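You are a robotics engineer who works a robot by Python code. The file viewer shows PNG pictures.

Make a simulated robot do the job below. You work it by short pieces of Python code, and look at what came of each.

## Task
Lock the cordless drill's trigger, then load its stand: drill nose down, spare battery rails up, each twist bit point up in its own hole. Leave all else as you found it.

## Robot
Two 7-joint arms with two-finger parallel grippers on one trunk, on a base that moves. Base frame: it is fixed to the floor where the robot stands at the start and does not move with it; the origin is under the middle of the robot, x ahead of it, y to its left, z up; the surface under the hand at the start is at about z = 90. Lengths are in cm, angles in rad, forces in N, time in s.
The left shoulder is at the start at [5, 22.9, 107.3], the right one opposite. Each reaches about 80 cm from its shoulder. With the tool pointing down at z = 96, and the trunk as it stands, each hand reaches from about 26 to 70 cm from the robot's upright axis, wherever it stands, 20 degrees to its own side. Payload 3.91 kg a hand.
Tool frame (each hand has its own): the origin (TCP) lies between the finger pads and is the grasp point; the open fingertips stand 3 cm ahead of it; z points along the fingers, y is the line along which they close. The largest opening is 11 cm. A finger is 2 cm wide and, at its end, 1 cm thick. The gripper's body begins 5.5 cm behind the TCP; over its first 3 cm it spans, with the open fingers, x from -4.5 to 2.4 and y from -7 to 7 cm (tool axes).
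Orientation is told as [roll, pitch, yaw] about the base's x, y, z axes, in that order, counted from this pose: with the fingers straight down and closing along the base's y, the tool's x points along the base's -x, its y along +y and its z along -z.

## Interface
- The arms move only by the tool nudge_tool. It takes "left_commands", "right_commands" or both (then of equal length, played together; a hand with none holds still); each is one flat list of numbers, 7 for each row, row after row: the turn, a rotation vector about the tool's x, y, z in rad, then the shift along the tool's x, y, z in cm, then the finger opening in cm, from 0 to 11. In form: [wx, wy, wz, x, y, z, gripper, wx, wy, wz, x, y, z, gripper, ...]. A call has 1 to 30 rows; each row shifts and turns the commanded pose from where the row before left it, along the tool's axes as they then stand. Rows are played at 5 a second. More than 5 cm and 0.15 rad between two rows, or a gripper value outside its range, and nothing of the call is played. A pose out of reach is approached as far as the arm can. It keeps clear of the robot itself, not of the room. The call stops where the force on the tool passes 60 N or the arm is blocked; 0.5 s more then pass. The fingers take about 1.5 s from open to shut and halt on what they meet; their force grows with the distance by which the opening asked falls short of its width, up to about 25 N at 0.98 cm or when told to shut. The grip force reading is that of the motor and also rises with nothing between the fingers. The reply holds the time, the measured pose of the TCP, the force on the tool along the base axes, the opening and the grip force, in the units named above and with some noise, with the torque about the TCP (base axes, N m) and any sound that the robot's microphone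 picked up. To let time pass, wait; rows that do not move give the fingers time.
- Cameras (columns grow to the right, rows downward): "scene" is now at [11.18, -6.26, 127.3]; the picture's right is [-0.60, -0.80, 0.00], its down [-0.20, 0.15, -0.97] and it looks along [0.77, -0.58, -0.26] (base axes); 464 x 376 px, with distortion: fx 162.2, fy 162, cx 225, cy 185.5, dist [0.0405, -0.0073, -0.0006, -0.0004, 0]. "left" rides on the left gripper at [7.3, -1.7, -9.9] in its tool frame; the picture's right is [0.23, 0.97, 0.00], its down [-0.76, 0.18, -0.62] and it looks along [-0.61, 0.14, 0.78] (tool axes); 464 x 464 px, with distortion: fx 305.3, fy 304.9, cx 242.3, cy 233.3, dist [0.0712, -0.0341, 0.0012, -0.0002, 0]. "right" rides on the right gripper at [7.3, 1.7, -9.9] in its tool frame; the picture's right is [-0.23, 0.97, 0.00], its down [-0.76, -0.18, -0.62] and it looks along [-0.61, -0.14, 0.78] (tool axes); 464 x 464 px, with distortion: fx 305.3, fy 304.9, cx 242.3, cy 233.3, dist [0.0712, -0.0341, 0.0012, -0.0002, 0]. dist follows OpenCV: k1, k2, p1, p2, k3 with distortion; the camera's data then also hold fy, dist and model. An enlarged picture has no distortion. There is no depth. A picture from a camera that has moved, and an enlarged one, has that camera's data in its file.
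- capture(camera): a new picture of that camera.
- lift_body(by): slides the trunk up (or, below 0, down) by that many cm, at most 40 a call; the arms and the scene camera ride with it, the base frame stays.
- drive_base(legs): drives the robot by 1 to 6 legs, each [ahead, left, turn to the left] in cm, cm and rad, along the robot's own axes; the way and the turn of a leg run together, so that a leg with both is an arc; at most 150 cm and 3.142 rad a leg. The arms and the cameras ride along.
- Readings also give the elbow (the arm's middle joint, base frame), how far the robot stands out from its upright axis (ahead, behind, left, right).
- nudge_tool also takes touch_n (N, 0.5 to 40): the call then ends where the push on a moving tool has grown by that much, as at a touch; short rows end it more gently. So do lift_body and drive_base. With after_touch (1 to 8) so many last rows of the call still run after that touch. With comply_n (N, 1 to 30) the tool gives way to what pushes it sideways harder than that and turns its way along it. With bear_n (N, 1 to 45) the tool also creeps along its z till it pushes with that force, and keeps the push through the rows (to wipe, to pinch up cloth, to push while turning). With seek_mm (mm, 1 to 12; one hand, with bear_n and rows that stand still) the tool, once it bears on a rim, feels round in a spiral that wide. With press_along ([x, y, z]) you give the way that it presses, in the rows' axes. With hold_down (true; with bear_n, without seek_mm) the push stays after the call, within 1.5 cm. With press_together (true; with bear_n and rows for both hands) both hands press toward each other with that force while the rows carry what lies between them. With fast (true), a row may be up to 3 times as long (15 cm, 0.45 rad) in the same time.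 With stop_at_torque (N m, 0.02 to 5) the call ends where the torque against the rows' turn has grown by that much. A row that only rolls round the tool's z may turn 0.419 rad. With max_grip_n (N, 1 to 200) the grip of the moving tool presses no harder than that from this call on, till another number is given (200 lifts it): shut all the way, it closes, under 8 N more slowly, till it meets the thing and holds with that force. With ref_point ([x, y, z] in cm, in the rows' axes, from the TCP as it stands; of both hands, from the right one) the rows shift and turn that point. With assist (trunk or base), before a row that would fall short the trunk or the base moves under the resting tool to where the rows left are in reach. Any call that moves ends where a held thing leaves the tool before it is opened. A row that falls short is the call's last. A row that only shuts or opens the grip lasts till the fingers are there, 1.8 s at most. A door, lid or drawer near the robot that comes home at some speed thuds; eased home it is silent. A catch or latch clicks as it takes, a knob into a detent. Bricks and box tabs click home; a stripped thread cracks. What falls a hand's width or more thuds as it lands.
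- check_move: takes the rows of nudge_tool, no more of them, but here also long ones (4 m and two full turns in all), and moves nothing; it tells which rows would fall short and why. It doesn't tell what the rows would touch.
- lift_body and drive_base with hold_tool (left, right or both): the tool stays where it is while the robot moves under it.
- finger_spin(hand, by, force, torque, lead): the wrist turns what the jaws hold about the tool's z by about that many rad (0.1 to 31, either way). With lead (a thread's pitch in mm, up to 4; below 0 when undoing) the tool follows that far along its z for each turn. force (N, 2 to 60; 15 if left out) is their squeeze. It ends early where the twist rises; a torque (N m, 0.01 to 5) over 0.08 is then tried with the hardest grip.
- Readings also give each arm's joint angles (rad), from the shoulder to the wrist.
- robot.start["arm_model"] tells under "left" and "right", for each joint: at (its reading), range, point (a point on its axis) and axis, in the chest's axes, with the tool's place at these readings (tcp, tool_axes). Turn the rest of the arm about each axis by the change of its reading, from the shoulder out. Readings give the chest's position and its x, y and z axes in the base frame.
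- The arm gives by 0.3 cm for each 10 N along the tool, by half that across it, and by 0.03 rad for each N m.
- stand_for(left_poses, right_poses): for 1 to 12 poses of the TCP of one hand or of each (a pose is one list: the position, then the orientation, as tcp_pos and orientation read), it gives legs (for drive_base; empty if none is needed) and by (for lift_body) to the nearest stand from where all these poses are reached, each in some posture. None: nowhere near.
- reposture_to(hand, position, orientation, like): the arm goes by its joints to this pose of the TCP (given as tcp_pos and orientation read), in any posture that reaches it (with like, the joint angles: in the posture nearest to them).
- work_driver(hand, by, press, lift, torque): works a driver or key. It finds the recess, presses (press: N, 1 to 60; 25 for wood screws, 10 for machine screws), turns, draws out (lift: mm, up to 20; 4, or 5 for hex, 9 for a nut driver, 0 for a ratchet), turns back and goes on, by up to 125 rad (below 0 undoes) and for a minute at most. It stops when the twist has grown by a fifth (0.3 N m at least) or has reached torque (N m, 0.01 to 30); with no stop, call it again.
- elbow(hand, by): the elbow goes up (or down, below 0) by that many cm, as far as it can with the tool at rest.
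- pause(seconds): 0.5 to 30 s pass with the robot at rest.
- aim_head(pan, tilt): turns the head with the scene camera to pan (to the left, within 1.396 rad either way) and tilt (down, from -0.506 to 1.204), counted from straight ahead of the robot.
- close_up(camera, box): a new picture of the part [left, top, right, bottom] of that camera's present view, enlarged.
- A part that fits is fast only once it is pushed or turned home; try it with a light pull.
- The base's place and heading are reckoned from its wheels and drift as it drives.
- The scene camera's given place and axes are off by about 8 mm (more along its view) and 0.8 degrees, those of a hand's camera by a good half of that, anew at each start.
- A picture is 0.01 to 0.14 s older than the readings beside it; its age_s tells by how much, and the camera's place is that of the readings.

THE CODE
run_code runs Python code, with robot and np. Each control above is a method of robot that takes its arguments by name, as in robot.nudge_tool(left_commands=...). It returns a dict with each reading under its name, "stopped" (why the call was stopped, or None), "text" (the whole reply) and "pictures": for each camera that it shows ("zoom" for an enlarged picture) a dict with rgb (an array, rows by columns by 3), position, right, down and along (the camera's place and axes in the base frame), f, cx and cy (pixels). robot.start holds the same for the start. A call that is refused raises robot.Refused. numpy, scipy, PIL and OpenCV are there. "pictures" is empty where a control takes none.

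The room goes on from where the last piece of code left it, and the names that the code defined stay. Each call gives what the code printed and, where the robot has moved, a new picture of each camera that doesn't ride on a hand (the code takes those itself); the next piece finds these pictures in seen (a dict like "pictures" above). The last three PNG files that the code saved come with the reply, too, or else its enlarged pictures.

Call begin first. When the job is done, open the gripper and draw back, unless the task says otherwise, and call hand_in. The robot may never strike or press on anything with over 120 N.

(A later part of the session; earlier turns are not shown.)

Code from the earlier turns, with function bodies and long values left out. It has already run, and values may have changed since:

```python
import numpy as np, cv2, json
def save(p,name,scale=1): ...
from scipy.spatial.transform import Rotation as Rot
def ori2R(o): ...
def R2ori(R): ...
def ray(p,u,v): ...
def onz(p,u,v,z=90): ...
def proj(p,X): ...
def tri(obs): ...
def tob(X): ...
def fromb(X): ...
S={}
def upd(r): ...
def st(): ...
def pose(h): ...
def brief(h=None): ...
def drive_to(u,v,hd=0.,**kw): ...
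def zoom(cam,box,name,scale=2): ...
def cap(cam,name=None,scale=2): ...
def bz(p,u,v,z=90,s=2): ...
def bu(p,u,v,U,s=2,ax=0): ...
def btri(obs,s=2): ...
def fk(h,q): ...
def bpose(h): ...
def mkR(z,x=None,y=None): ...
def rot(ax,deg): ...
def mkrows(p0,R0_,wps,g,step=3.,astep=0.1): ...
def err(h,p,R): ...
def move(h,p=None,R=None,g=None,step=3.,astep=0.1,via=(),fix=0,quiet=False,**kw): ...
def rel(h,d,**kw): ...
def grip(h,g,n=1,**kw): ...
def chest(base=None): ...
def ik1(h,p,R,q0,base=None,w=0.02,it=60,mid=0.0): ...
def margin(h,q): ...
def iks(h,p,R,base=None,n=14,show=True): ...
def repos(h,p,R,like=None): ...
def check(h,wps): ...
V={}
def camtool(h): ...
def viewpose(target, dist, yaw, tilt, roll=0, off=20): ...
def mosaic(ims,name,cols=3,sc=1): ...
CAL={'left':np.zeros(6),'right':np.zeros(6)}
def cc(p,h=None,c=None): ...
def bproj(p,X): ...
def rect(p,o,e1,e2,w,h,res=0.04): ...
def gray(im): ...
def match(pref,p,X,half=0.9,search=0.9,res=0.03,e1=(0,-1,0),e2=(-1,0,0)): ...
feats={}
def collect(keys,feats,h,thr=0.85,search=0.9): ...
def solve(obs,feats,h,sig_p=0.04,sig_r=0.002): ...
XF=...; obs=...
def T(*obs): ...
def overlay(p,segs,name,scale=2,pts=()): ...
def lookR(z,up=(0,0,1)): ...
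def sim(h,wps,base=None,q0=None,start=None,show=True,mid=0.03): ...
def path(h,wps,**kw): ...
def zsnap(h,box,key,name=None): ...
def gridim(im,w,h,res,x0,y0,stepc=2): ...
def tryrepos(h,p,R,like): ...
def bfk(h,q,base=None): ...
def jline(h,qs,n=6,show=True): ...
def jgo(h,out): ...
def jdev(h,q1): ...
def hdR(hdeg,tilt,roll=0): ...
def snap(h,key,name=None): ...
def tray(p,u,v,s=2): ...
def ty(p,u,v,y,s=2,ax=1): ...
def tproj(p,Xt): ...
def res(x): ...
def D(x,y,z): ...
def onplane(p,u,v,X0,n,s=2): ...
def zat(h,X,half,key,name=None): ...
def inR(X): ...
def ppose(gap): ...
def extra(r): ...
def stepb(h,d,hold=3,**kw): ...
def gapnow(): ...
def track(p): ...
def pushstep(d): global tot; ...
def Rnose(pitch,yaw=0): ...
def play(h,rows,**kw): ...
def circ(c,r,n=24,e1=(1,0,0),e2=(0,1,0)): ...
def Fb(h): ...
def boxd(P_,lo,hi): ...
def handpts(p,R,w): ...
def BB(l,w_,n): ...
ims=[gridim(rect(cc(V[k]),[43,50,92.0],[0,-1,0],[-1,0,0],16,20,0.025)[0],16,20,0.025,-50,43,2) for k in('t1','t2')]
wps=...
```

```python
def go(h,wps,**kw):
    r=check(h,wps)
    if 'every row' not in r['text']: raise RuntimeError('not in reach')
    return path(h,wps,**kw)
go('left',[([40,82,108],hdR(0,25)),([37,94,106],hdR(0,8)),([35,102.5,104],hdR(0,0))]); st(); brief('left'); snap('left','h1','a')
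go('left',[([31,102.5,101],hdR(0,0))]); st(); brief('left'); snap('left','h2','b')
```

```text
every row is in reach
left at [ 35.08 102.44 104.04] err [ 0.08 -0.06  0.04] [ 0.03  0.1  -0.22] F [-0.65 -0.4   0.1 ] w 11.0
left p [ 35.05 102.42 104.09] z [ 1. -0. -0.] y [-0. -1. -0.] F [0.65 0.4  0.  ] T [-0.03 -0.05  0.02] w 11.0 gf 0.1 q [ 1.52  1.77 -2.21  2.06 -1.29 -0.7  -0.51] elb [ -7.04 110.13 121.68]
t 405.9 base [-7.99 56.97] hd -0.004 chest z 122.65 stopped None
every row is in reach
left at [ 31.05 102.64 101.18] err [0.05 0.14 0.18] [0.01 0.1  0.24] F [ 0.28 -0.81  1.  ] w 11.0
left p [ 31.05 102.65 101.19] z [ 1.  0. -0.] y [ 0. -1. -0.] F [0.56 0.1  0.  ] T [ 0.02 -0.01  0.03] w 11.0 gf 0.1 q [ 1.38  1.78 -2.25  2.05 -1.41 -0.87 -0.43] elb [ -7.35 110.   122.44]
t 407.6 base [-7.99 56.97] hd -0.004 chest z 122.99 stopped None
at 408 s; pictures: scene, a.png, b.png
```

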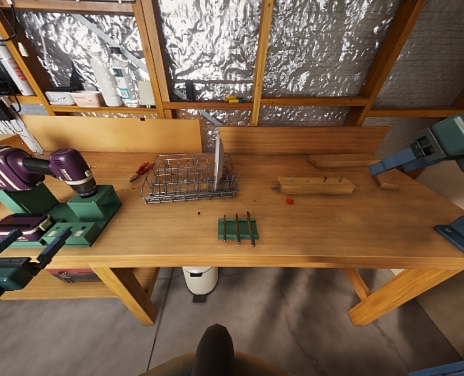

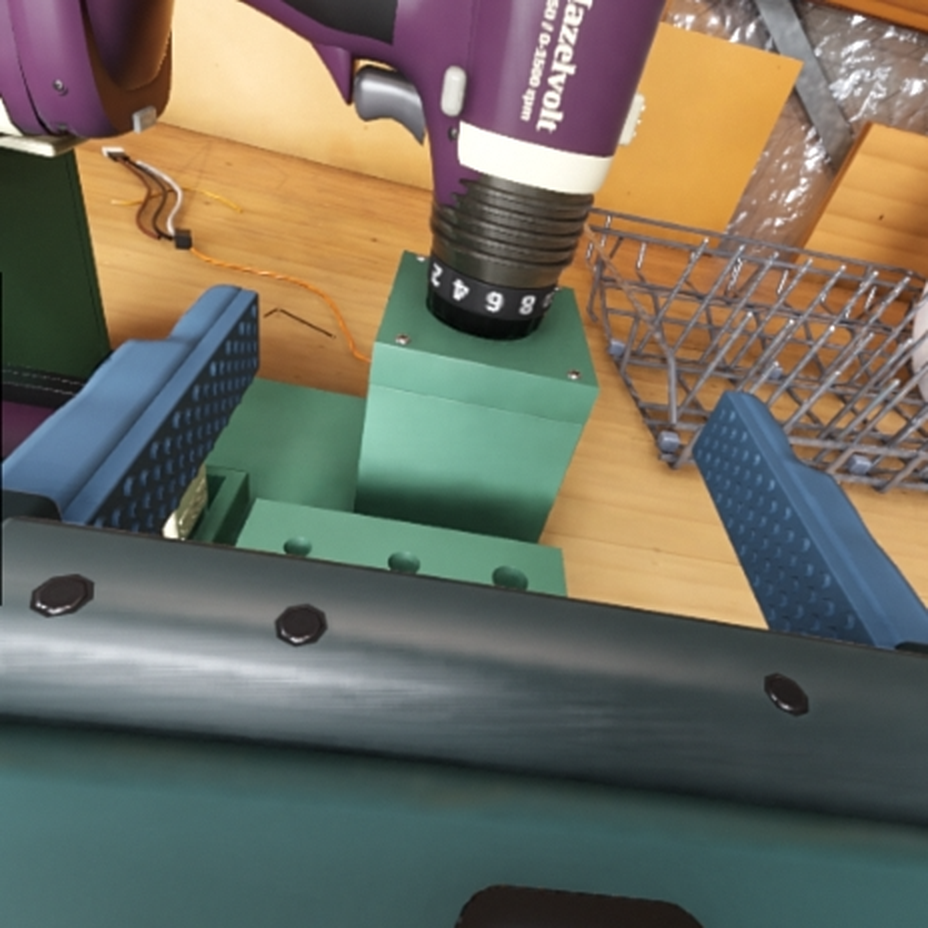

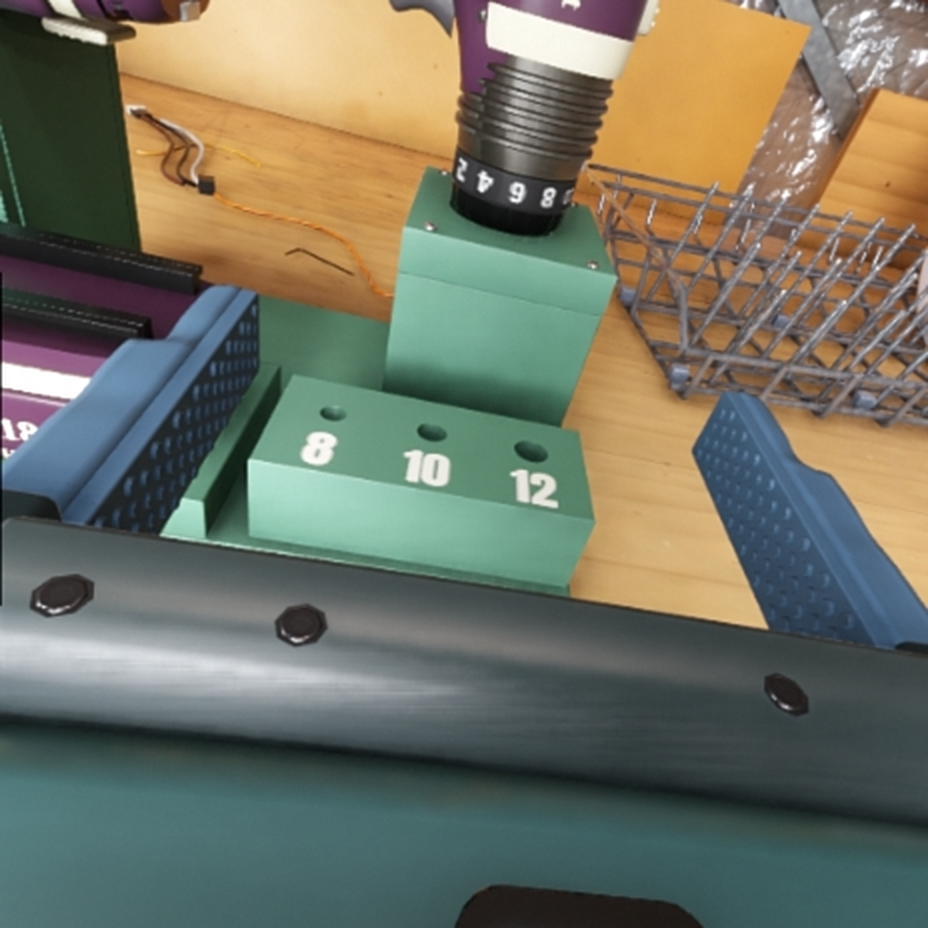

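```python
for k,(p_,R_) in {'h3':([32,107,102],hdR(0,0)),'h4':([32,97.5,102],hdR(0,0)),'h5':([34,102,107],hdR(0,30)),'h6':([36,102,110],hdR(0,62)),'h7':([34,101,106],hdR(20,25))}.items():
    try: go('left',[(p_,R_)],quiet=True); st(); snap('left',k)
    except RuntimeError: print('skip',k)
hk=[k for k in('h2','h3','h4','h5','h6','h7') if k in V]
print([bz(cc(V['h2']),*uv,95.02) for uv in[(333,413),(431,432),(530,451)]])
off=bz(cc(V['h2']),431,432,95.02)-XF['h10']
def match2(pref,Xr,p,X,half=0.9,search=0.7,res=0.03,e1=(0,-1,0),e2=(-1,0,0)):
    t=rect(pref,Xr,e1,e2,2*half,2*half,res)[0]; im=rect(p,X,e1,e2,2*(half+search),2*(half+search),res)[0]
    m=cv2.matchTemplate(gray(im),gray(t),cv2.TM_CCOEFF_NORMED);_,sc,_,(x,y)=cv2.minMaxLoc(m)
    if x in(0,m.shape[1]-1) or y in(0,m.shape[0]-1): return None,0
    dx=(m[y,x-1]-m[y,x+1])/(2*(m[y,x-1]-2*m[y,x]+m[y,x+1]));dy=(m[y-1,x]-m[y+1,x])/(2*(m[y-1,x]-2*m[y,x]+m[y+1,x]))
    return bproj(p,np.array(X)+((x+dx)*res-search)*np.array(e1)+((y+dy)*res-search)*np.array(e2)),sc
obs2=[];feats2=dict(feats)
for f in('h8','h10','h12','lh8','lh10','lh12'):
    feats2['N'+f]=(XF[f]+off,feats[f][1],None)
    for k in hk:
        u,sc=match2(cc(V['cal0']),XF[f],cc(V[k]),XF[f]+off,feats[f][1])
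        if u is not None and sc>0.8: obs2.append(('N'+f,k,u))
print(len(obs2))
c_new,XN=solve(obs+obs2,feats2,'left')
for f in XN: print(f,XN[f])
mosaic([V[k]['rgb'][:330] for k in hk],'a',3)
```

```text
every row is in reach
every row is in reach
every row is in reach
every row is in reach
every row is in reach
[array([ 39.8 , 107.31,  95.02]), array([ 39.75, 103.6 ,  95.02]), array([39.71, 99.69, 95.02])]
34
n 157 rms px 0.08131157126293577 cal [-0.09  0.03 -0.37] [-0.   -0.43  0.21] sd [0.05 0.08 0.14] [0.09 0.12 0.18]
pose resid [0.02 0.01 0.02] [0.07 0.06 0.04]
h8 [ 40.81 106.17  94.93]
lh8 [ 38.59 106.18  94.97]
h10 [ 40.81 102.44  94.93]
lh10 [ 38.59 102.46  94.97]
h12 [40.8  98.49 94.92]
lh12 [38.56 98.5  94.97]
spL [ 41.57 118.48  91.35]
spR [ 41.56 115.06  91.35]
s1 [ 46.77 104.13 100.37]
s2 [ 55.42  97.21 100.36]
s3 [ 55.17 104.29 100.39]
Nh8 [ 40.1  107.18  95.04]
Nh10 [ 40.09 103.45  95.05]
Nh12 [40.09 99.5  95.04]
Nlh8 [ 37.92 107.17  95.1 ]
Nlh10 [ 37.92 103.45  95.1 ]
Nlh12 [37.88 99.5  95.09]
at 418 s; pictures: scene, a.png
```

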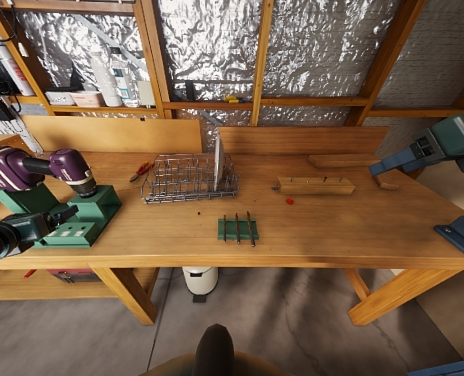

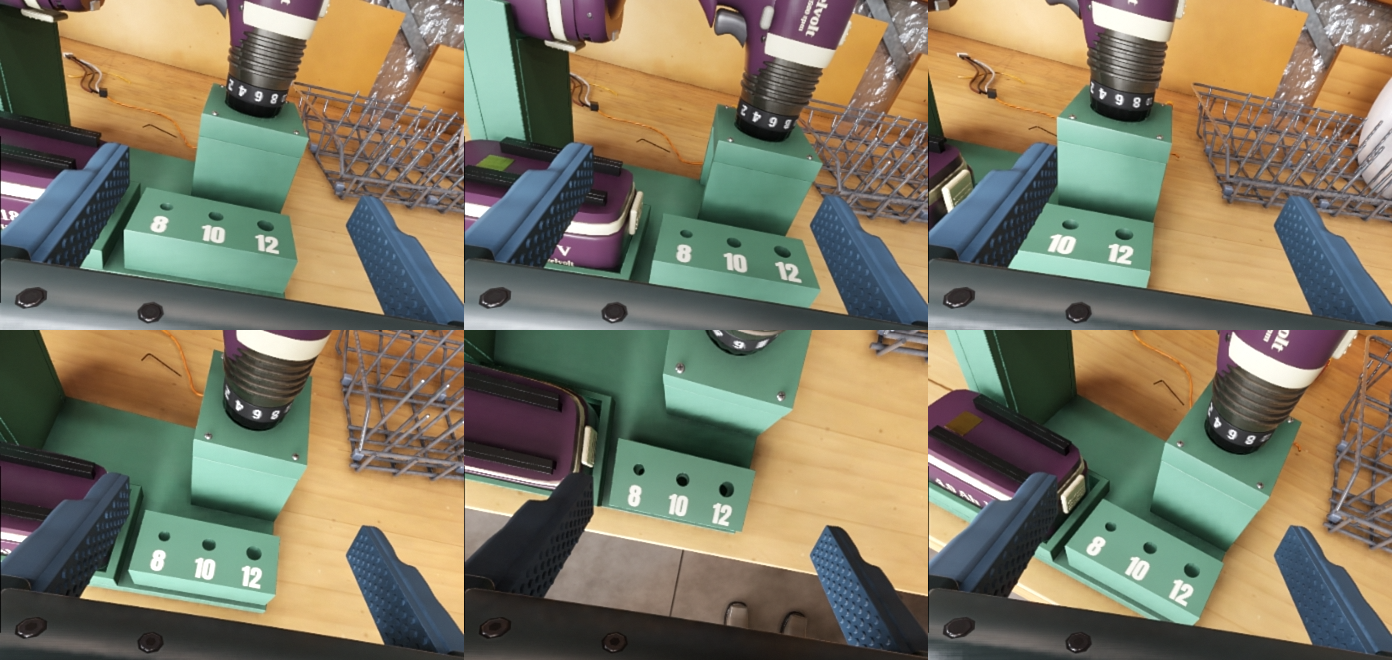

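```python
CAL['left']=c_new
HC={};ims=[]
for f,d in(('h8',.95),('h10',1.15),('h12',1.35)):
    cs=[]
    for k in hk:
        im,X,_=rect(cc(V[k]),XN['N'+f],[0,-1,0],[-1,0,0],2.4,2.4,0.02); g_=gray(im); bg=np.median(np.r_[g_[:6].ravel(),g_[:,:6].ravel(),g_[:,-6:].ravel()])
        m=(g_<bg*0.85).astype(np.uint8); cnts,_=cv2.findContours(m,0,1)
        if not cnts: continue
        c=max(cnts,key=cv2.contourArea);(x,y),r_=cv2.minEnclosingCircle(c)
        if abs(r_*0.04-d)<0.2 and cv2.contourArea(c)>0.75*np.pi*r_**2:
            M=cv2.moments(c);x,y=M['m10']/M['m00'],M['m01']/M['m00']
            cs.append(np.r_[XN['N'+f][:2]+[1.2-y*0.02,1.2-x*0.02],2*np.sqrt(M['m00']/np.pi)*0.02])
        ims.append(im)
    cs=np.array(cs);print(f,cs.mean(0),cs.std(0),len(cs));HC[f]=np.r_[cs.mean(0)[:2],95.04]
mosaic(ims,'a',6,1.5)
BIT={}
for n,a,b,c_,d_ in [(8,(354,191),(434,192),(322,464),(542,456)),(10,(476,199),(532,125),(417,497),(643,431)),(12,(591,205),(629,56),(532,432),(707,292))]:
    A_=T(('t1',*a,2),('t2',*b,2))[0];B_=T(('t1',*c_,2),('t2',*d_,2))[0];BIT[n]=(A_,B_);print(n,A_,B_)
print(T(('t1',767,327,2),('t2',843,64,2)),T(('t1',286,230,2),('t2',397,267,2)))
```

```text
h8 [ 39.93 107.3    0.93] [0.06 0.07 0.04] 5
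h10 [ 39.89 103.59   1.13] [0.05 0.06 0.05] 6
h12 [39.87 99.67  1.33] [0.04 0.05 0.04] 6
8 [48.1  55.24 91.97] [36.49 55.31 91.55]
10 [48.84 50.7  92.03] [35.64 50.76 91.6 ]
12 [49.57 46.36 92.31] [40.1  46.28 92.11]
(array([46.43, 36.48, 89.98]), array([0.05, 0.05])) (array([46.16, 57.73, 91.47]), array([0.03, 0.03]))
at 418 s; pictures: a.png
```

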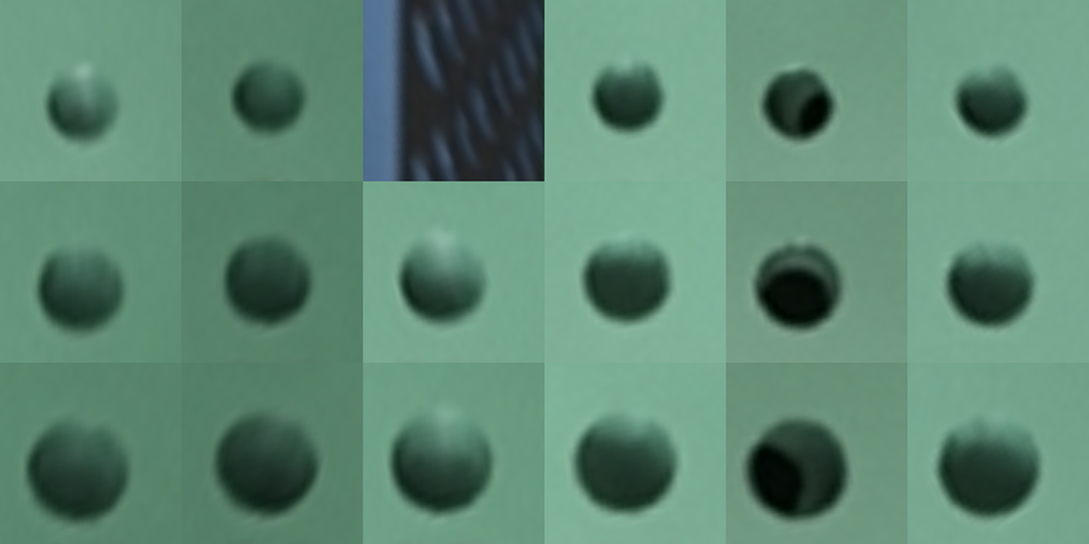

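```python
for f in HC: HC[f][0]=39.94
Rdown=hdR(0,90)
def totray(v): go('left',[([38,88,108],hdR(0,20)),([42,68,109],hdR(0,55)),([42.8,v,104],Rdown)])
def settle(h,p,R,n=3,tol=0.07,**kw):
    for i in range(n):
        upd(robot.pause(seconds=0.5)); ps=[bpose(h)[0]]; upd(robot.pause(seconds=0.5)); ps.append(bpose(h)[0])
        e,a=err(h,p,R)
        if np.abs(e).max()<tol and np.abs(a).max()<0.25: break
        move(h,p,R,step=0.5,quiet=True,**kw)
    upd(robot.pause(seconds=0.5)); print('settled',bpose(h)[0],*err(h,p,R))
go('left',[([35,98,107],hdR(0,20))]); totray(55.27); grip('left',2.6)
move('left',[42.8,55.27,97],Rdown,step=2); settle('left',[42.8,55.27,96.5],Rdown)
p=snap('left','g8a','a')
r=rel('left',[0,0,-3.4],step=0.25,touch_n=2.0); st(); brief('left')
snap('left','g8b','b'); upd(robot.aim_head(pan=0.0,tilt=0.7)); zat('scene',[42,53,93],25,'g8s','c')
```

```text
every row is in reach
left at [ 35.04  98.04 106.88] err [ 0.04  0.04 -0.12] [ 0.16  0.04 -0.02] F [-0.07 -0.44 -0.1 ] w 11.0
every row is in reach
left at [ 42.82  55.16 104.04] err [ 0.02 -0.11  0.04] [-0.   -0.06 -0.16] F [-0.99  0.33 -0.3 ] w 11.0
left w 2.58 gf 0.1 F [ 0.12  0.16 -0.2 ]
left at [43.04 55.44 97.01] err [0.24 0.17 0.01] [-0.   -0.06 -0.16] F [ 0.35 -0.37 -0.8 ] w 2.58
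settled [42.82 55.2  96.46] [ 0.02 -0.07 -0.04] [ 0.06 -0.06 -0.16]
  >> ["stopped in row 14 (left hand): the force on the tool changed by as much as was asked; the commanded pose now lies on the row's line, as far along as the tool got"]
STOP: stopped in row 14 (left hand): the force on the tool changed by as much as was asked; the commanded pose now lies on the row's line, as far along as the tool got
left at [42.92 55.12 93.51] err [ 0.09 -0.08  0.45] [-0.06  0.11  0.46] F [-0.67 -0.26  0.5 ] w 2.58
left p [42.92 55.13 93.51] z [-0. -0. -1.] y [ 0.01 -1.   -0.  ] F [-0.62 -0.54 -0.3 ] T [-0.02  0.    0.  ] w 2.59 gf 0.0 q [ 1.29  0.11 -1.46  1.2   1.29 -1.54 -2.05] elb [ 27.24  80.77 114.03]
t 437.7 base [-7.99 56.97] hd -0.004 chest z 122.3 stopped None
at 439 s; pictures: scene, a.png, b.png, c.png
```

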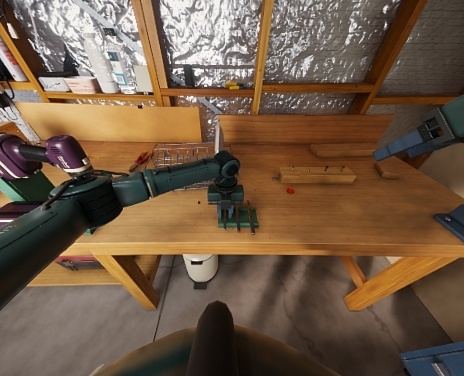

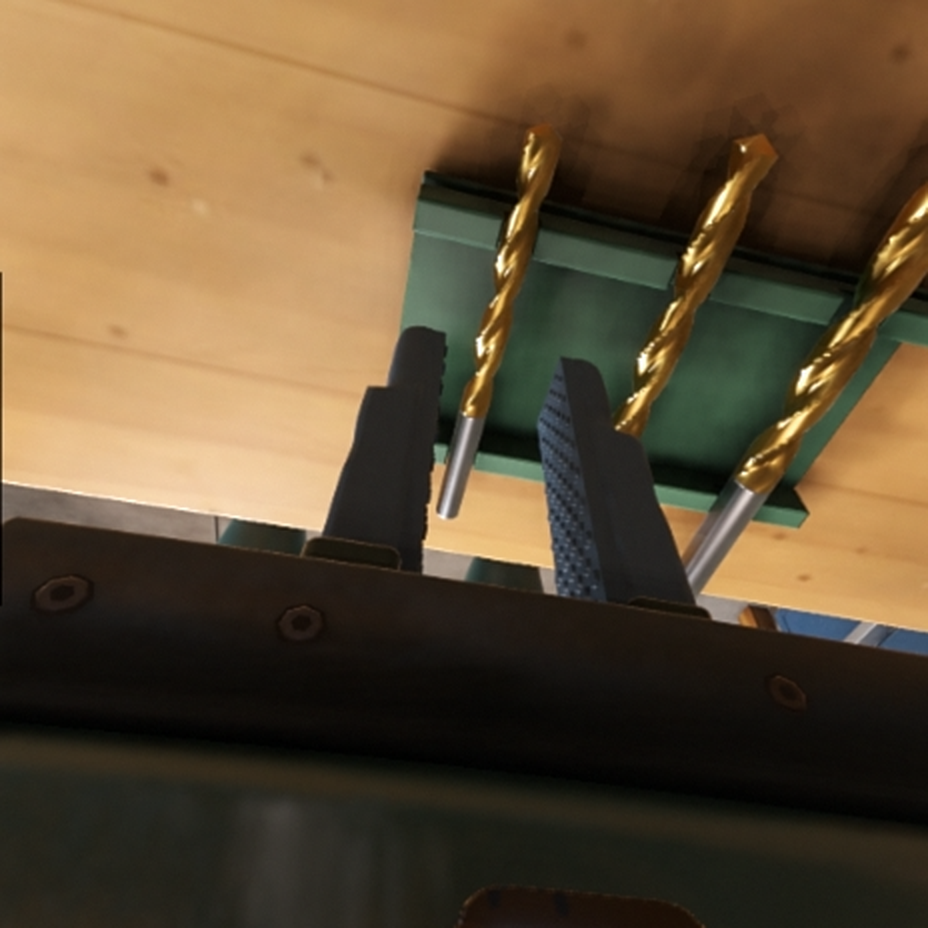

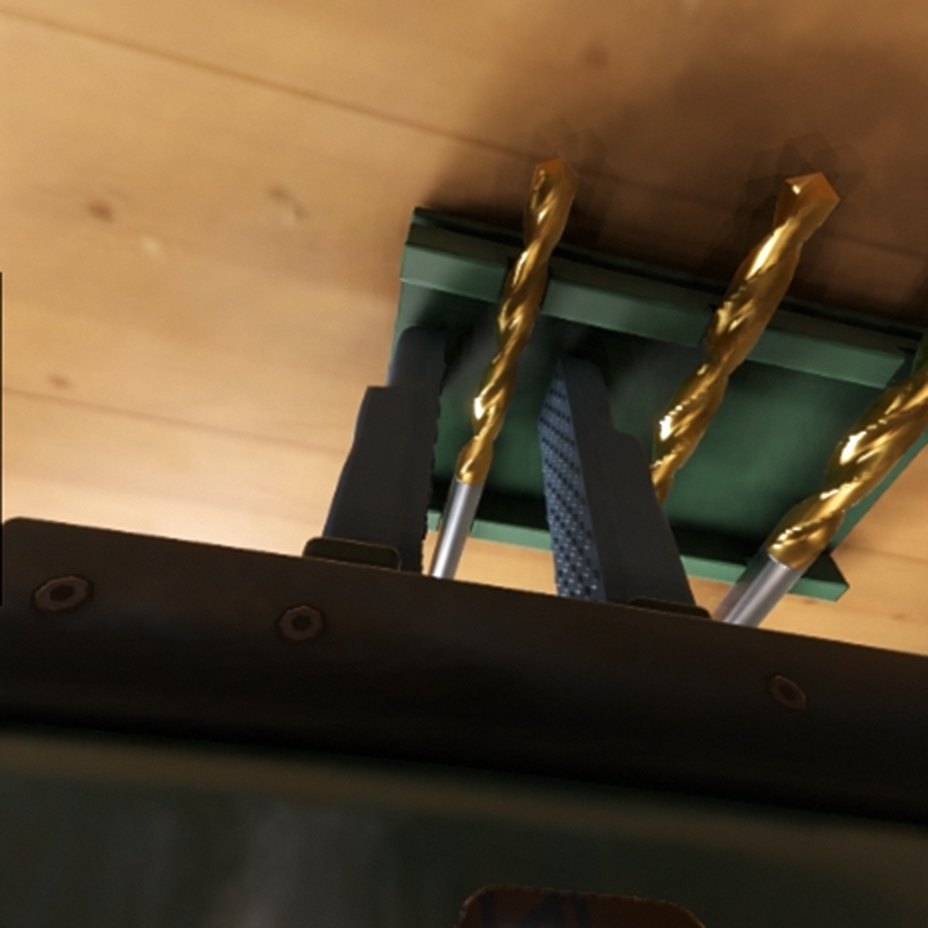

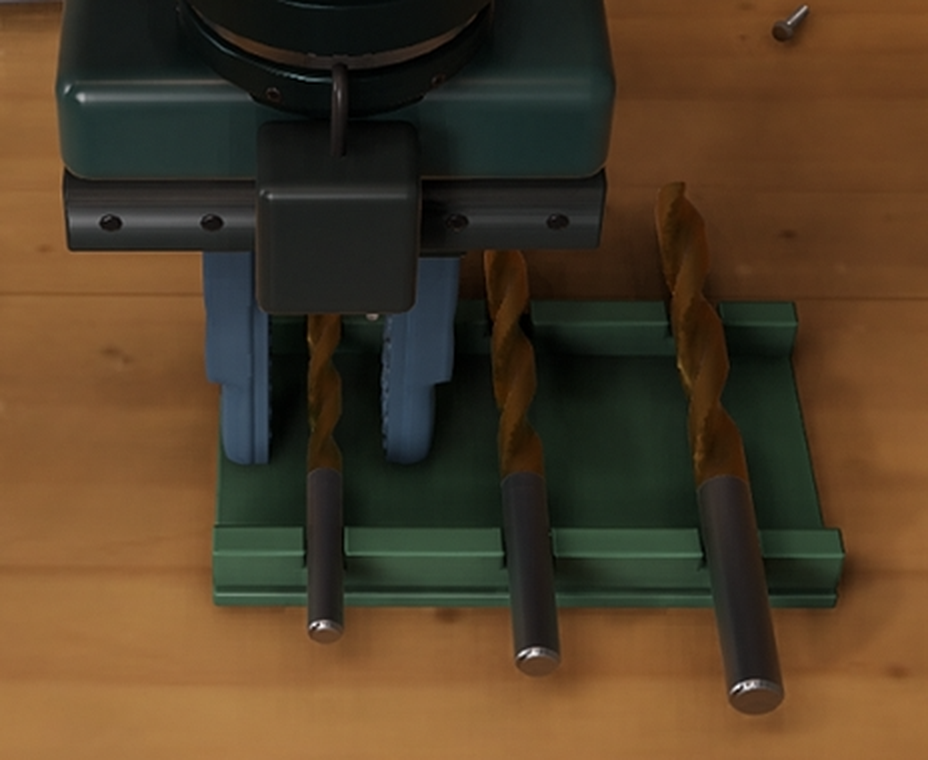

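```python
move('left',[42.9,55.24,93.62],Rdown,step=0.3); st()
def closebit(d):
    grip('left',d+0.7); grip('left',0,max_grip_n=6); grip('left',0,n=3,max_grip_n=200); st(); brief('left'); return bpose('left')
pg_,Rg_=closebit(0.8); pa=snap('left','g8c')
rel('left',[0,0,3],step=0.5); st(); brief('left'); pb=snap('left','g8d'); mosaic([pa['rgb'],pb['rgb']],'a',2)
zat('scene',[42,53,94],25,'g8s','c')
END=Rg_.T@(np.array([36.47,pg_[1],91.75])-pg_); AX=Rg_.T@np.array([1.,0,0]); END[1]=0; AX[1]=0; print(END,AX)
```

```text
left at [43.   55.25 93.61] err [ 0.1   0.01 -0.01] [-0.   -0.06 -0.22] F [-0.25  0.17 -0.1 ] w 2.6
left w 1.5 gf 0.1 F [ 0.38 -0.15  0.  ]
left w 0.69 gf 17.3 F [0.03 0.22 0.6 ]
left w 0.69 gf 18.1 F [-0.96  0.55 -0.1 ]
left p [43.   55.24 93.62] z [ 0. -0. -1.] y [-0. -1.  0.] F [0.14 0.02 0.4 ] T [ 0.02 -0.    0.01] w 0.69 gf 17.7 q [ 1.29  0.12 -1.46  1.2   1.29 -1.54 -2.06] elb [ 27.02  80.72 113.99]
t 442.6 base [-7.99 56.97] hd -0.004 chest z 122.3 stopped None
left at [42.83 55.19 96.61] err [-0.17 -0.05 -0.01] [0. 0. 0.] F [-0.04  0.64 -0.9 ] w 0.69
left p [42.84 55.2  96.6 ] z [ 0. -0. -1.] y [-0. -1.  0.] F [-0.73 -0.34  0.5 ] T [-0.03 -0.03  0.01] w 0.69 gf 17.7 q [ 1.34  0.12 -1.43  1.24  1.32 -1.59 -2.05] elb [ 27.1   81.3  115.32]
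t 444.6 base [-7.99 56.97] hd -0.004 chest z 122.3 stopped None
[-6.53  0.    1.86] [1. 0. 0.]
at 445 s; pictures: scene, a.png, c.png
```

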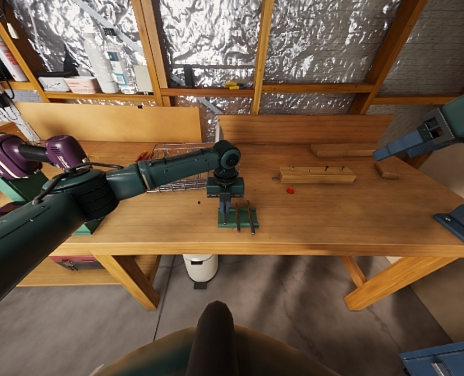

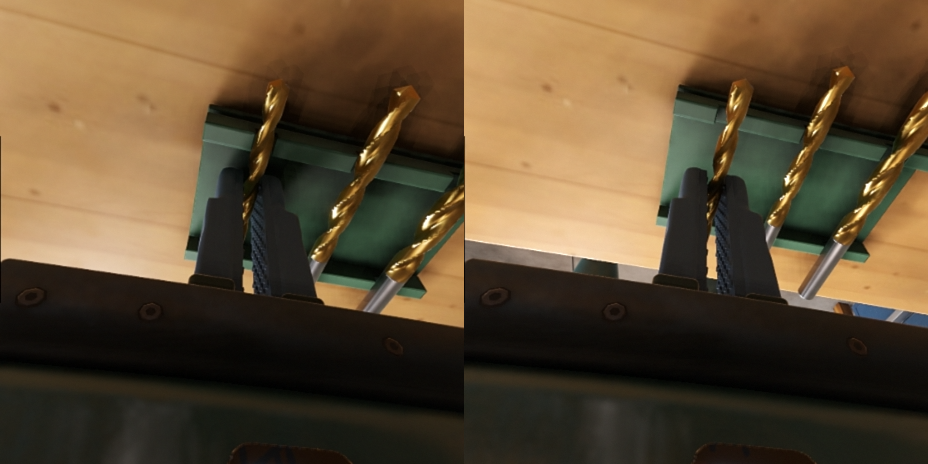

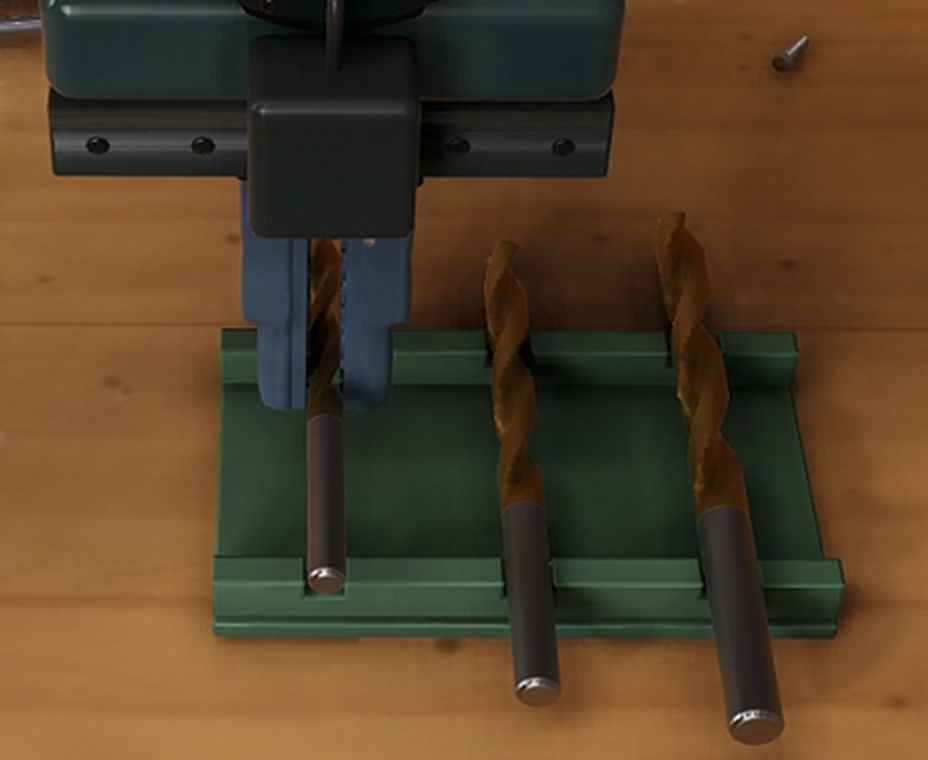

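```python
END[2]=2.0
def insR(AX):
    R=hdR(0,0); a=R@AX; rv=np.cross(a,[0,0,1.]); return Rot.from_rotvec(rv).as_matrix()@R
Rin=insR(AX)
def hp(f,h,d=(0,0)): return HC[f]+np.array([d[0],d[1],h])-Rin@END
def tohole(f,v):
    go('left',[([42.8,v,106],Rdown),([42,68,109],hdR(0,55)),([39,84,107],hdR(0,20)),([37.5,94,106],hdR(0,5)),(hp(f,3.5),Rin)],step=2.5,astep=0.08)
    move('left',hp(f,1.0),Rin,step=1,quiet=True); settle('left',hp(f,0.4),Rin)
tohole('h8',55.3); brief('left')
upd(robot.aim_head(pan=0.85,tilt=0.6))
zat('scene',HC['h8']+[0,0,2],14,'i8s','a'); snap('left','i8','b'); zat('scene',HC['h8']+[0,0,5],32,'i8s2','c')
```

```text
every row is in reach
left at [ 37.82 107.42 104.88] err [-0.12  0.12 -0.19] [-0.17 -0.08 -0.21] F [0.63 0.9  0.  ] w 0.69
settled [ 37.9  107.22 101.8 ] [-0.04 -0.08 -0.17] [-0.32 -0.03  0.31]
left p [ 37.9  107.22 101.8 ] z [1.   0.01 0.  ] y [ 0.01 -1.    0.01] F [-0.58  0.04 -0.6 ] T [ 0.01 -0.01 -0.01] w 0.69 gf 17.7 q [ 0.92  1.65 -1.67  1.83 -1.37 -0.77 -0.27] elb [ -2.97 110.57 122.22]
t 458.4 base [-7.99 56.97] hd -0.004 chest z 122.06 stopped None
at 460 s; pictures: scene, a.png, b.png, c.png
```

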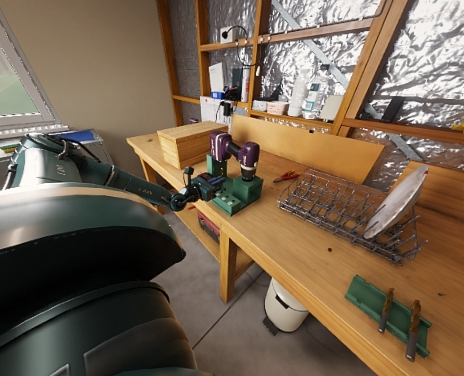

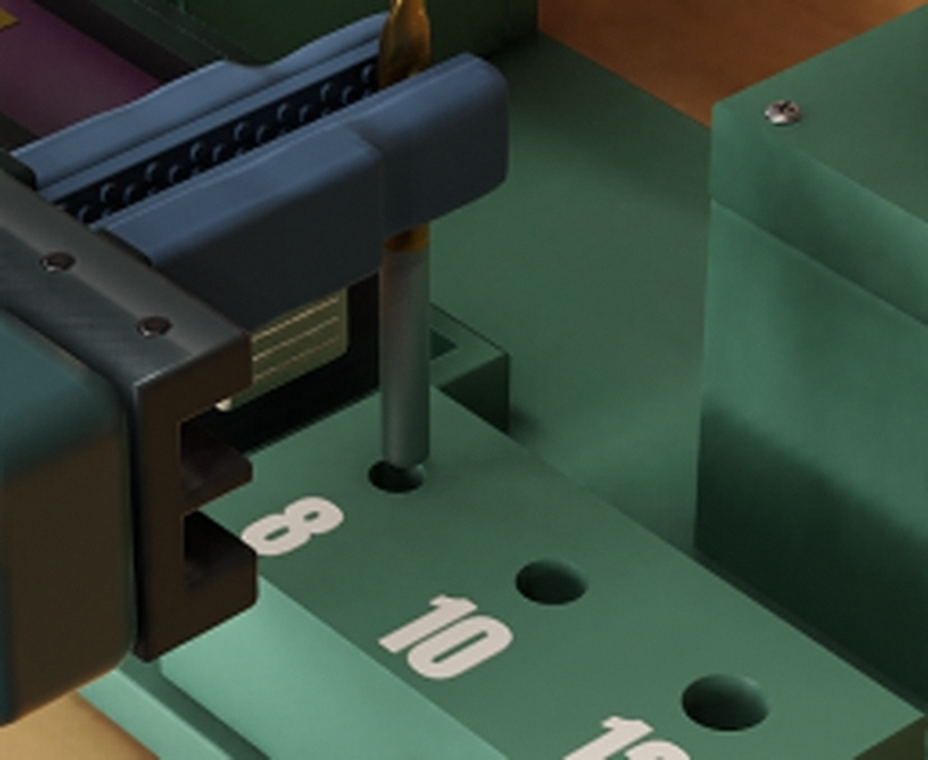

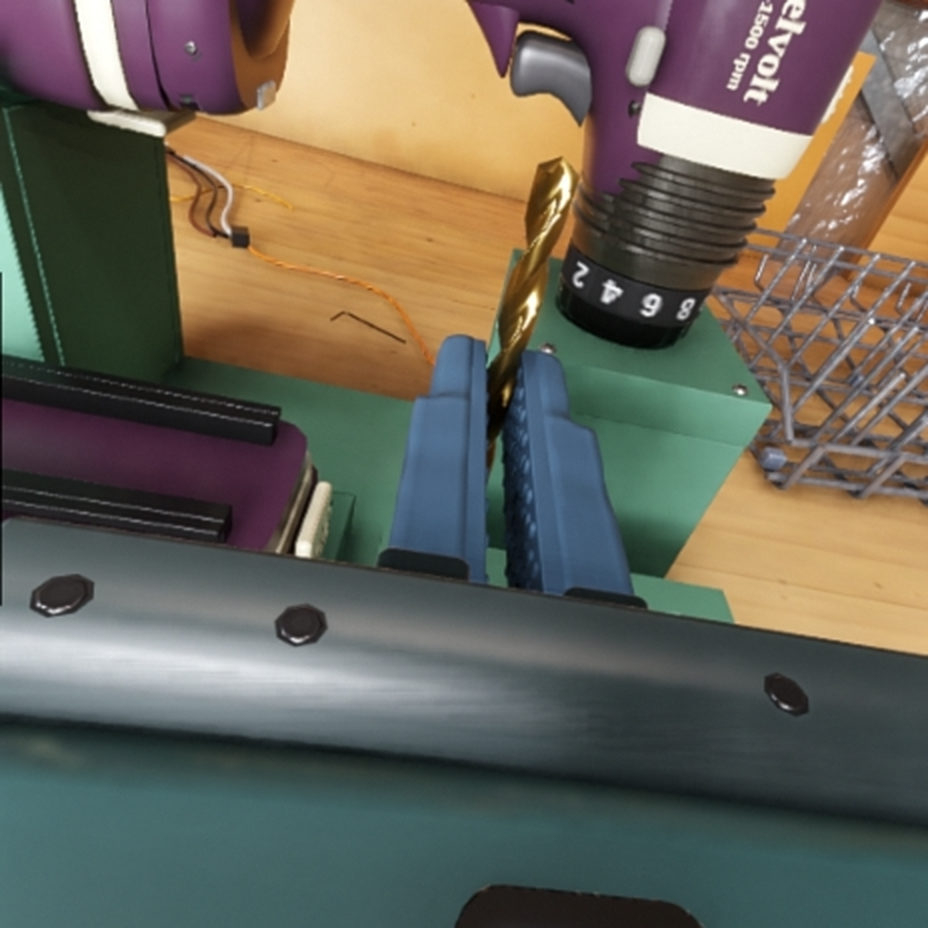

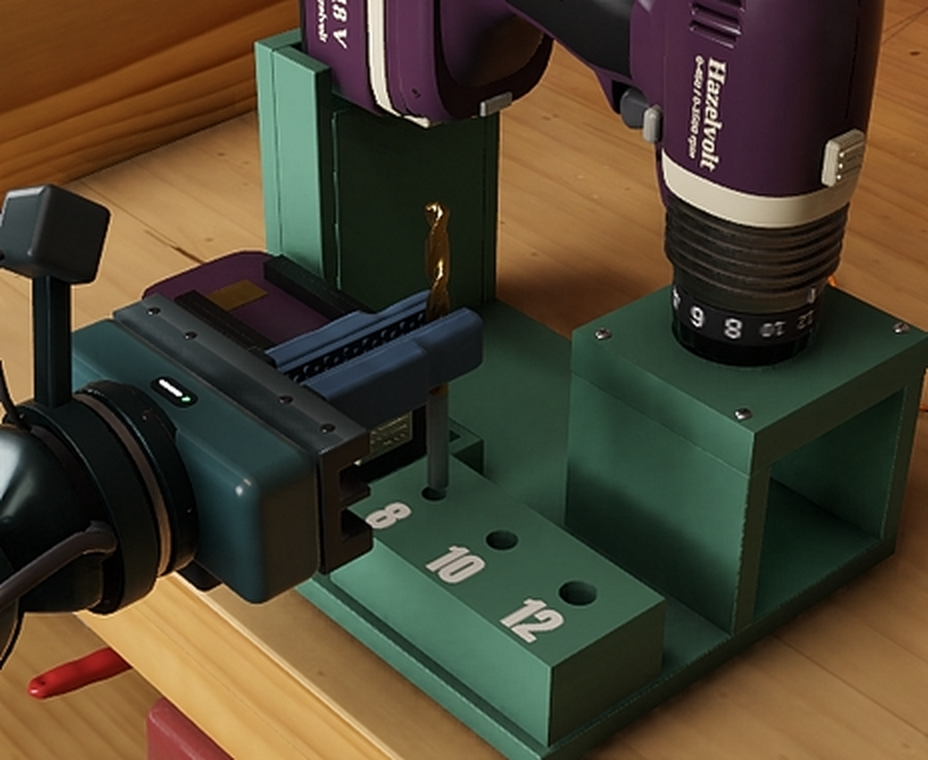

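```python
END[2]=2.15
def endnow():
    p_,R_=bpose('left'); return p_+R_@END
def nudge_end(f,h,d=(0,0)):
    es=[]
    for i in range(2): upd(robot.pause(seconds=0.5)); es.append(endnow())
    e=HC[f]+[d[0],d[1],h]-np.mean(es,0); stepb('left',e,hold=4); print('end-hole',endnow()-HC[f],'ang',err('left',[0,0,0],Rin)[1],'F',Fb('left'))
nudge_end('h8',0.25); nudge_end('h8',0.2)
zat('scene',HC['h8']+[0,0,1],9,'i8s','a')
```

```text
end-hole [-0.04 -0.01  0.3 ] ang [-0.32 -0.03  0.37] F [ 0.39  0.21 -0.5 ]
end-hole [0.05 0.   0.29] ang [-0.26 -0.02  0.31] F [ 0.73  0.34 -0.5 ]
at 464 s; pictures: scene, a.png
```

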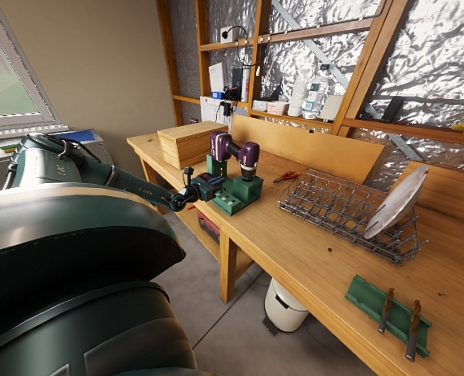

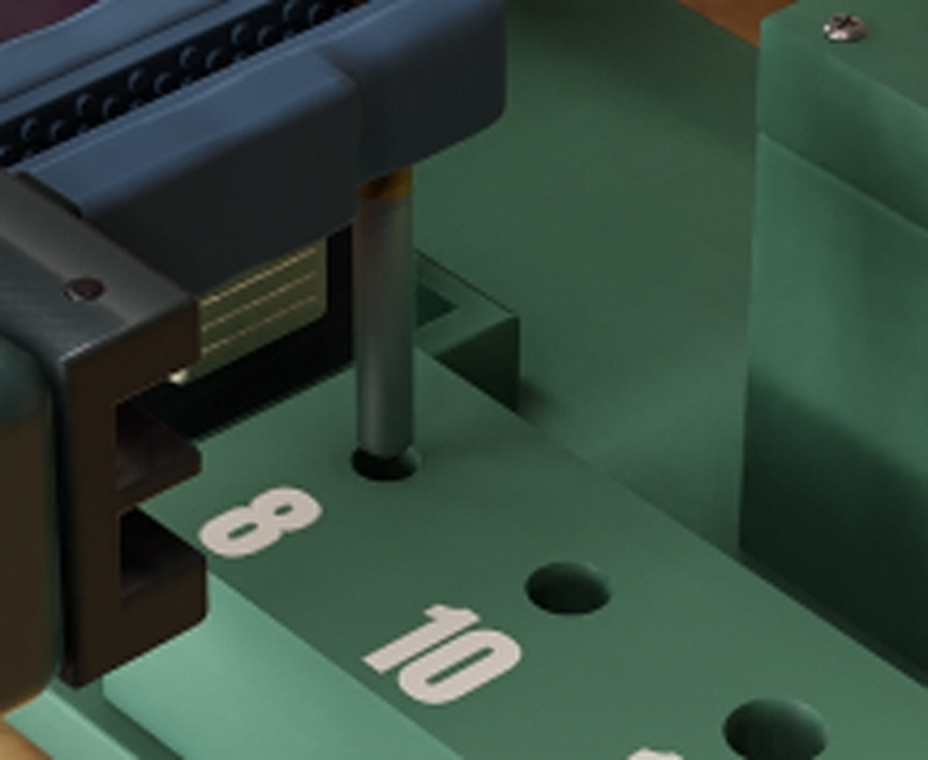

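```python
def insert(f,maxd=3.9):
    upd(robot.pause(seconds=1.5)); F0=Fb('left')
    for k in range(30):
        h=(endnow()-HC[f])[2]
        d=0.15 if h>-0.4 else (0.4 if h>-2.2 else 0.2)
        stepb('left',[0,0,-d],hold=4); F=Fb('left')-F0; e=endnow()-HC[f]
        print(e,F,tob(S['left_torque']))
        if F[2]>2.2 or e[2]<-maxd or np.linalg.norm(F[:2])>4: break
        if np.linalg.norm(F[:2])>1.6: stepb('left',np.r_[F[:2]*0.025,0],hold=2)
insert('h8')
zat('scene',HC['h8']+[0,0,3],20,'i8s','a'); snap('left','i8','b')
```

```text
[ 0.02  0.01 -0.04] [ 0.79 -0.44  0.2 ] [ 0.03 -0.01  0.03]
[ 0.05  0.01 -0.14] [-0.28 -0.05  0.3 ] [-0.01 -0.01  0.03]
[ 0.   -0.07 -0.31] [-0.7  -0.12  1.5 ] [0.01 0.   0.02]
[ 0.01  0.01 -0.34] [1.   0.03 0.  ] [0.   0.   0.01]
[ 0.05  0.02 -0.59] [-1.48 -1.4   0.5 ] [-0.04  0.09 -0.03]
[ 0.04 -0.02 -1.13] [ 0.53 -0.98 -0.4 ] [-0.01 -0.    0.01]
[ 0.11 -0.03 -1.4 ] [ 0.4  -1.51 -0.4 ] [-0.02 -0.02  0.02]
[ 0.03 -0.02 -1.82] [-0.81 -0.28  0.5 ] [-0.03 -0.    0.02]
[ 0.   -0.1  -2.31] [ 1.1  -1.39  0.2 ] [-0.02 -0.08 -0.01]
[ 0.03 -0.01 -2.37] [-0.78 -0.06  0.6 ] [0.01 0.02 0.03]
[-0.12 -0.06 -2.68] [-0.01  0.5   0.3 ] [-0.    0.01  0.01]
[-0.02  0.07 -2.76] [ 0.58 -1.26  0.  ] [0.01 0.01 0.02]
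[-0.01  0.01 -3.  ] [ 0.45  0.29 -0.3 ] [0.   0.02 0.01]
[ 0.07  0.02 -3.22] [0.27 0.91 0.  ] [-0.02  0.03  0.04]
[ 0.18 -0.04 -3.54] [0.37 0.35 0.  ] [-0.03  0.01 -0.03]
[ 0.05  0.05 -3.76] [-0.61 -1.04  0.2 ] [-0.03 -0.01  0.  ]
[ 0.07 -0.04 -3.7 ] [-0.9  -0.59  3.5 ] [-0.01 -0.02 -0.05]
at 486 s; pictures: scene, a.png, b.png
```

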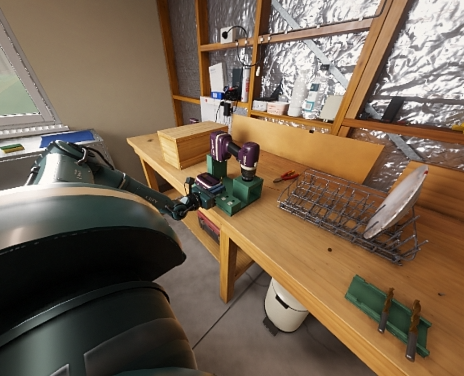

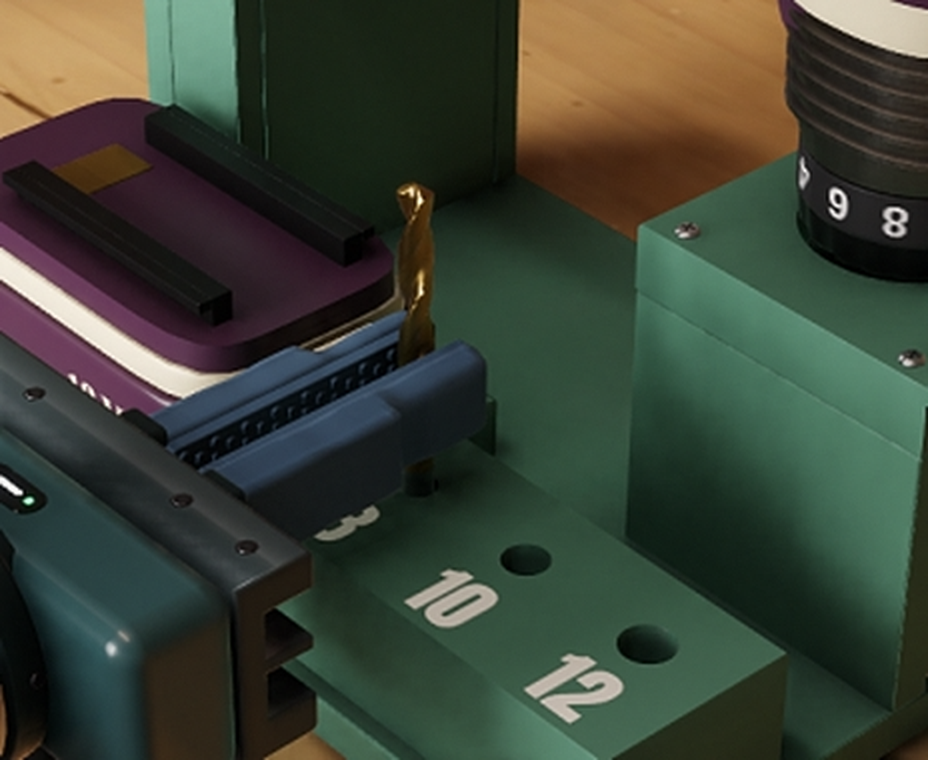

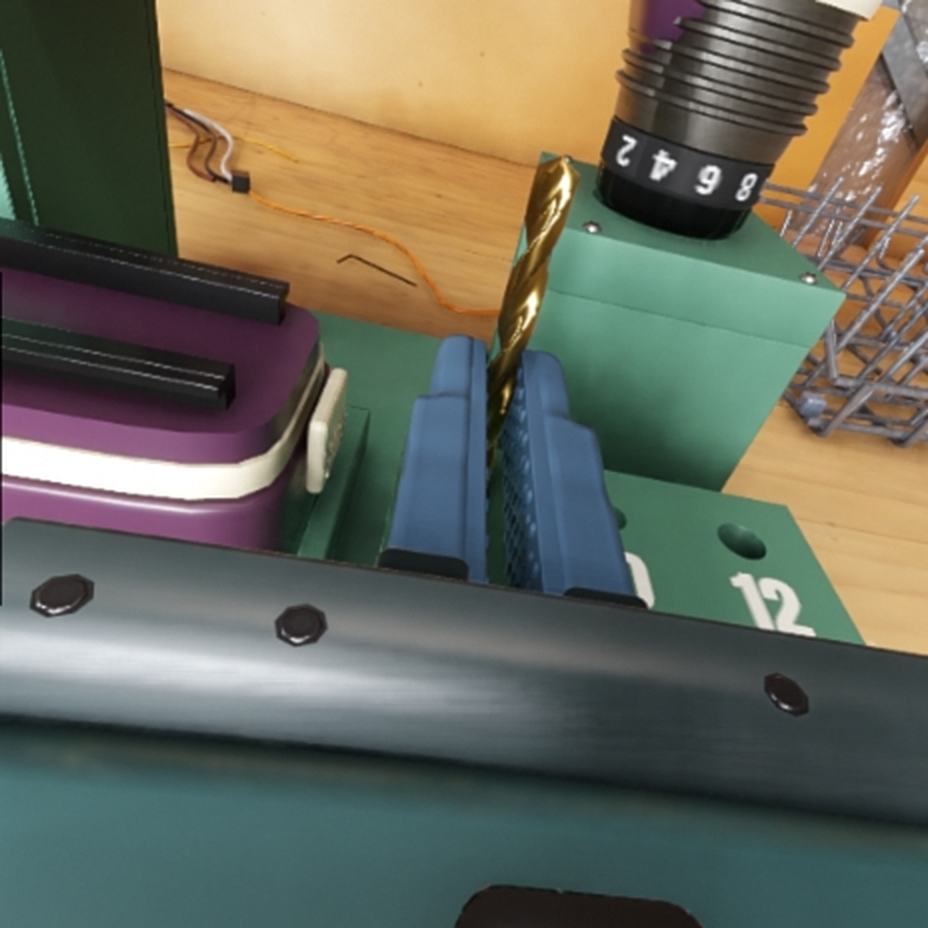

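```python
def release(d):
    grip('left',d+0.4,n=2); grip('left',d+0.9,n=2)
    rel('left',[-4,0,0.3],step=0.8,touch_n=3); st(); snap('left','rel','a')
    p_=bpose('left')[0]
    go('left',[(p_+[-0.5,-1,7],hdR(0,5)),([35,93,107],hdR(0,15))])
release(0.8)
def descend(u,v,d):
    totray(v); grip('left',d+1.8)
    move('left',[u,v,97.5],Rdown,step=2,quiet=True); settle('left',[u,v,96.5],Rdown)
    move('left',[u,v,93.9],Rdown,step=0.4,touch_n=2.5); st()
    move('left',[u,v,93.65],Rdown,step=0.3); st(); brief('left')
descend(42.8,50.73,1.0)
snap('left','g10b','b'); upd(robot.aim_head(pan=0.0,tilt=0.7)); zat('scene',[42,51,93],25,'g10s','c')
```

```text
left w 1.18 gf 0.0 F [-0.69  0.24  0.6 ]
left w 1.7 gf 0.0 F [-0.61  0.18  0.2 ]
left at [ 33.76 107.26  98.13] err [-0.15 -0.06  0.17] [ 0.07  0.09 -0.06] F [ 0.63 -0.32 -0.1 ] w 1.7
every row is in reach
left at [ 34.78  92.99 106.82] err [-0.22 -0.01 -0.18] [-0.43 -0.   -0.45] F [0.71 0.48 0.5 ] w 1.7
every row is in reach
left at [ 43.04  50.77 104.14] err [0.24 0.04 0.14] [0.11 0.34 0.07] F [ 0.46 -0.57 -0.3 ] w 1.7
left w 2.78 gf 0.0 F [ 0.94 -0.05 -0.2 ]
settled [42.76 50.79 96.56] [-0.04  0.06  0.06] [0.23 0.17 0.07]
left at [42.91 50.82 93.8 ] err [ 0.11  0.09 -0.1 ] [-0.23 -0.11  0.01] F [ 0.28 -0.81  0.5 ] w 2.78
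left at [42.9  50.73 93.69] err [ 0.1  -0.    0.04] [-0.23 -0.11  0.01] F [-0.57  0.4   0.  ] w 2.78
left p [42.88 50.72 93.69] z [ 0. -0. -1.] y [ 0. -1.  0.] F [-0.2   0.75  0.1 ] T [-0.02  0.    0.05] w 2.78 gf 0.1 q [ 1.2  -0.05 -1.29  1.06  1.11 -1.62 -2.09] elb [ 26.29  75.57 112.  ]
t 507.0 base [-7.99 56.97] hd -0.004 chest z 122.54 stopped None
at 509 s; pictures: scene, a.png, b.png, c.png
```

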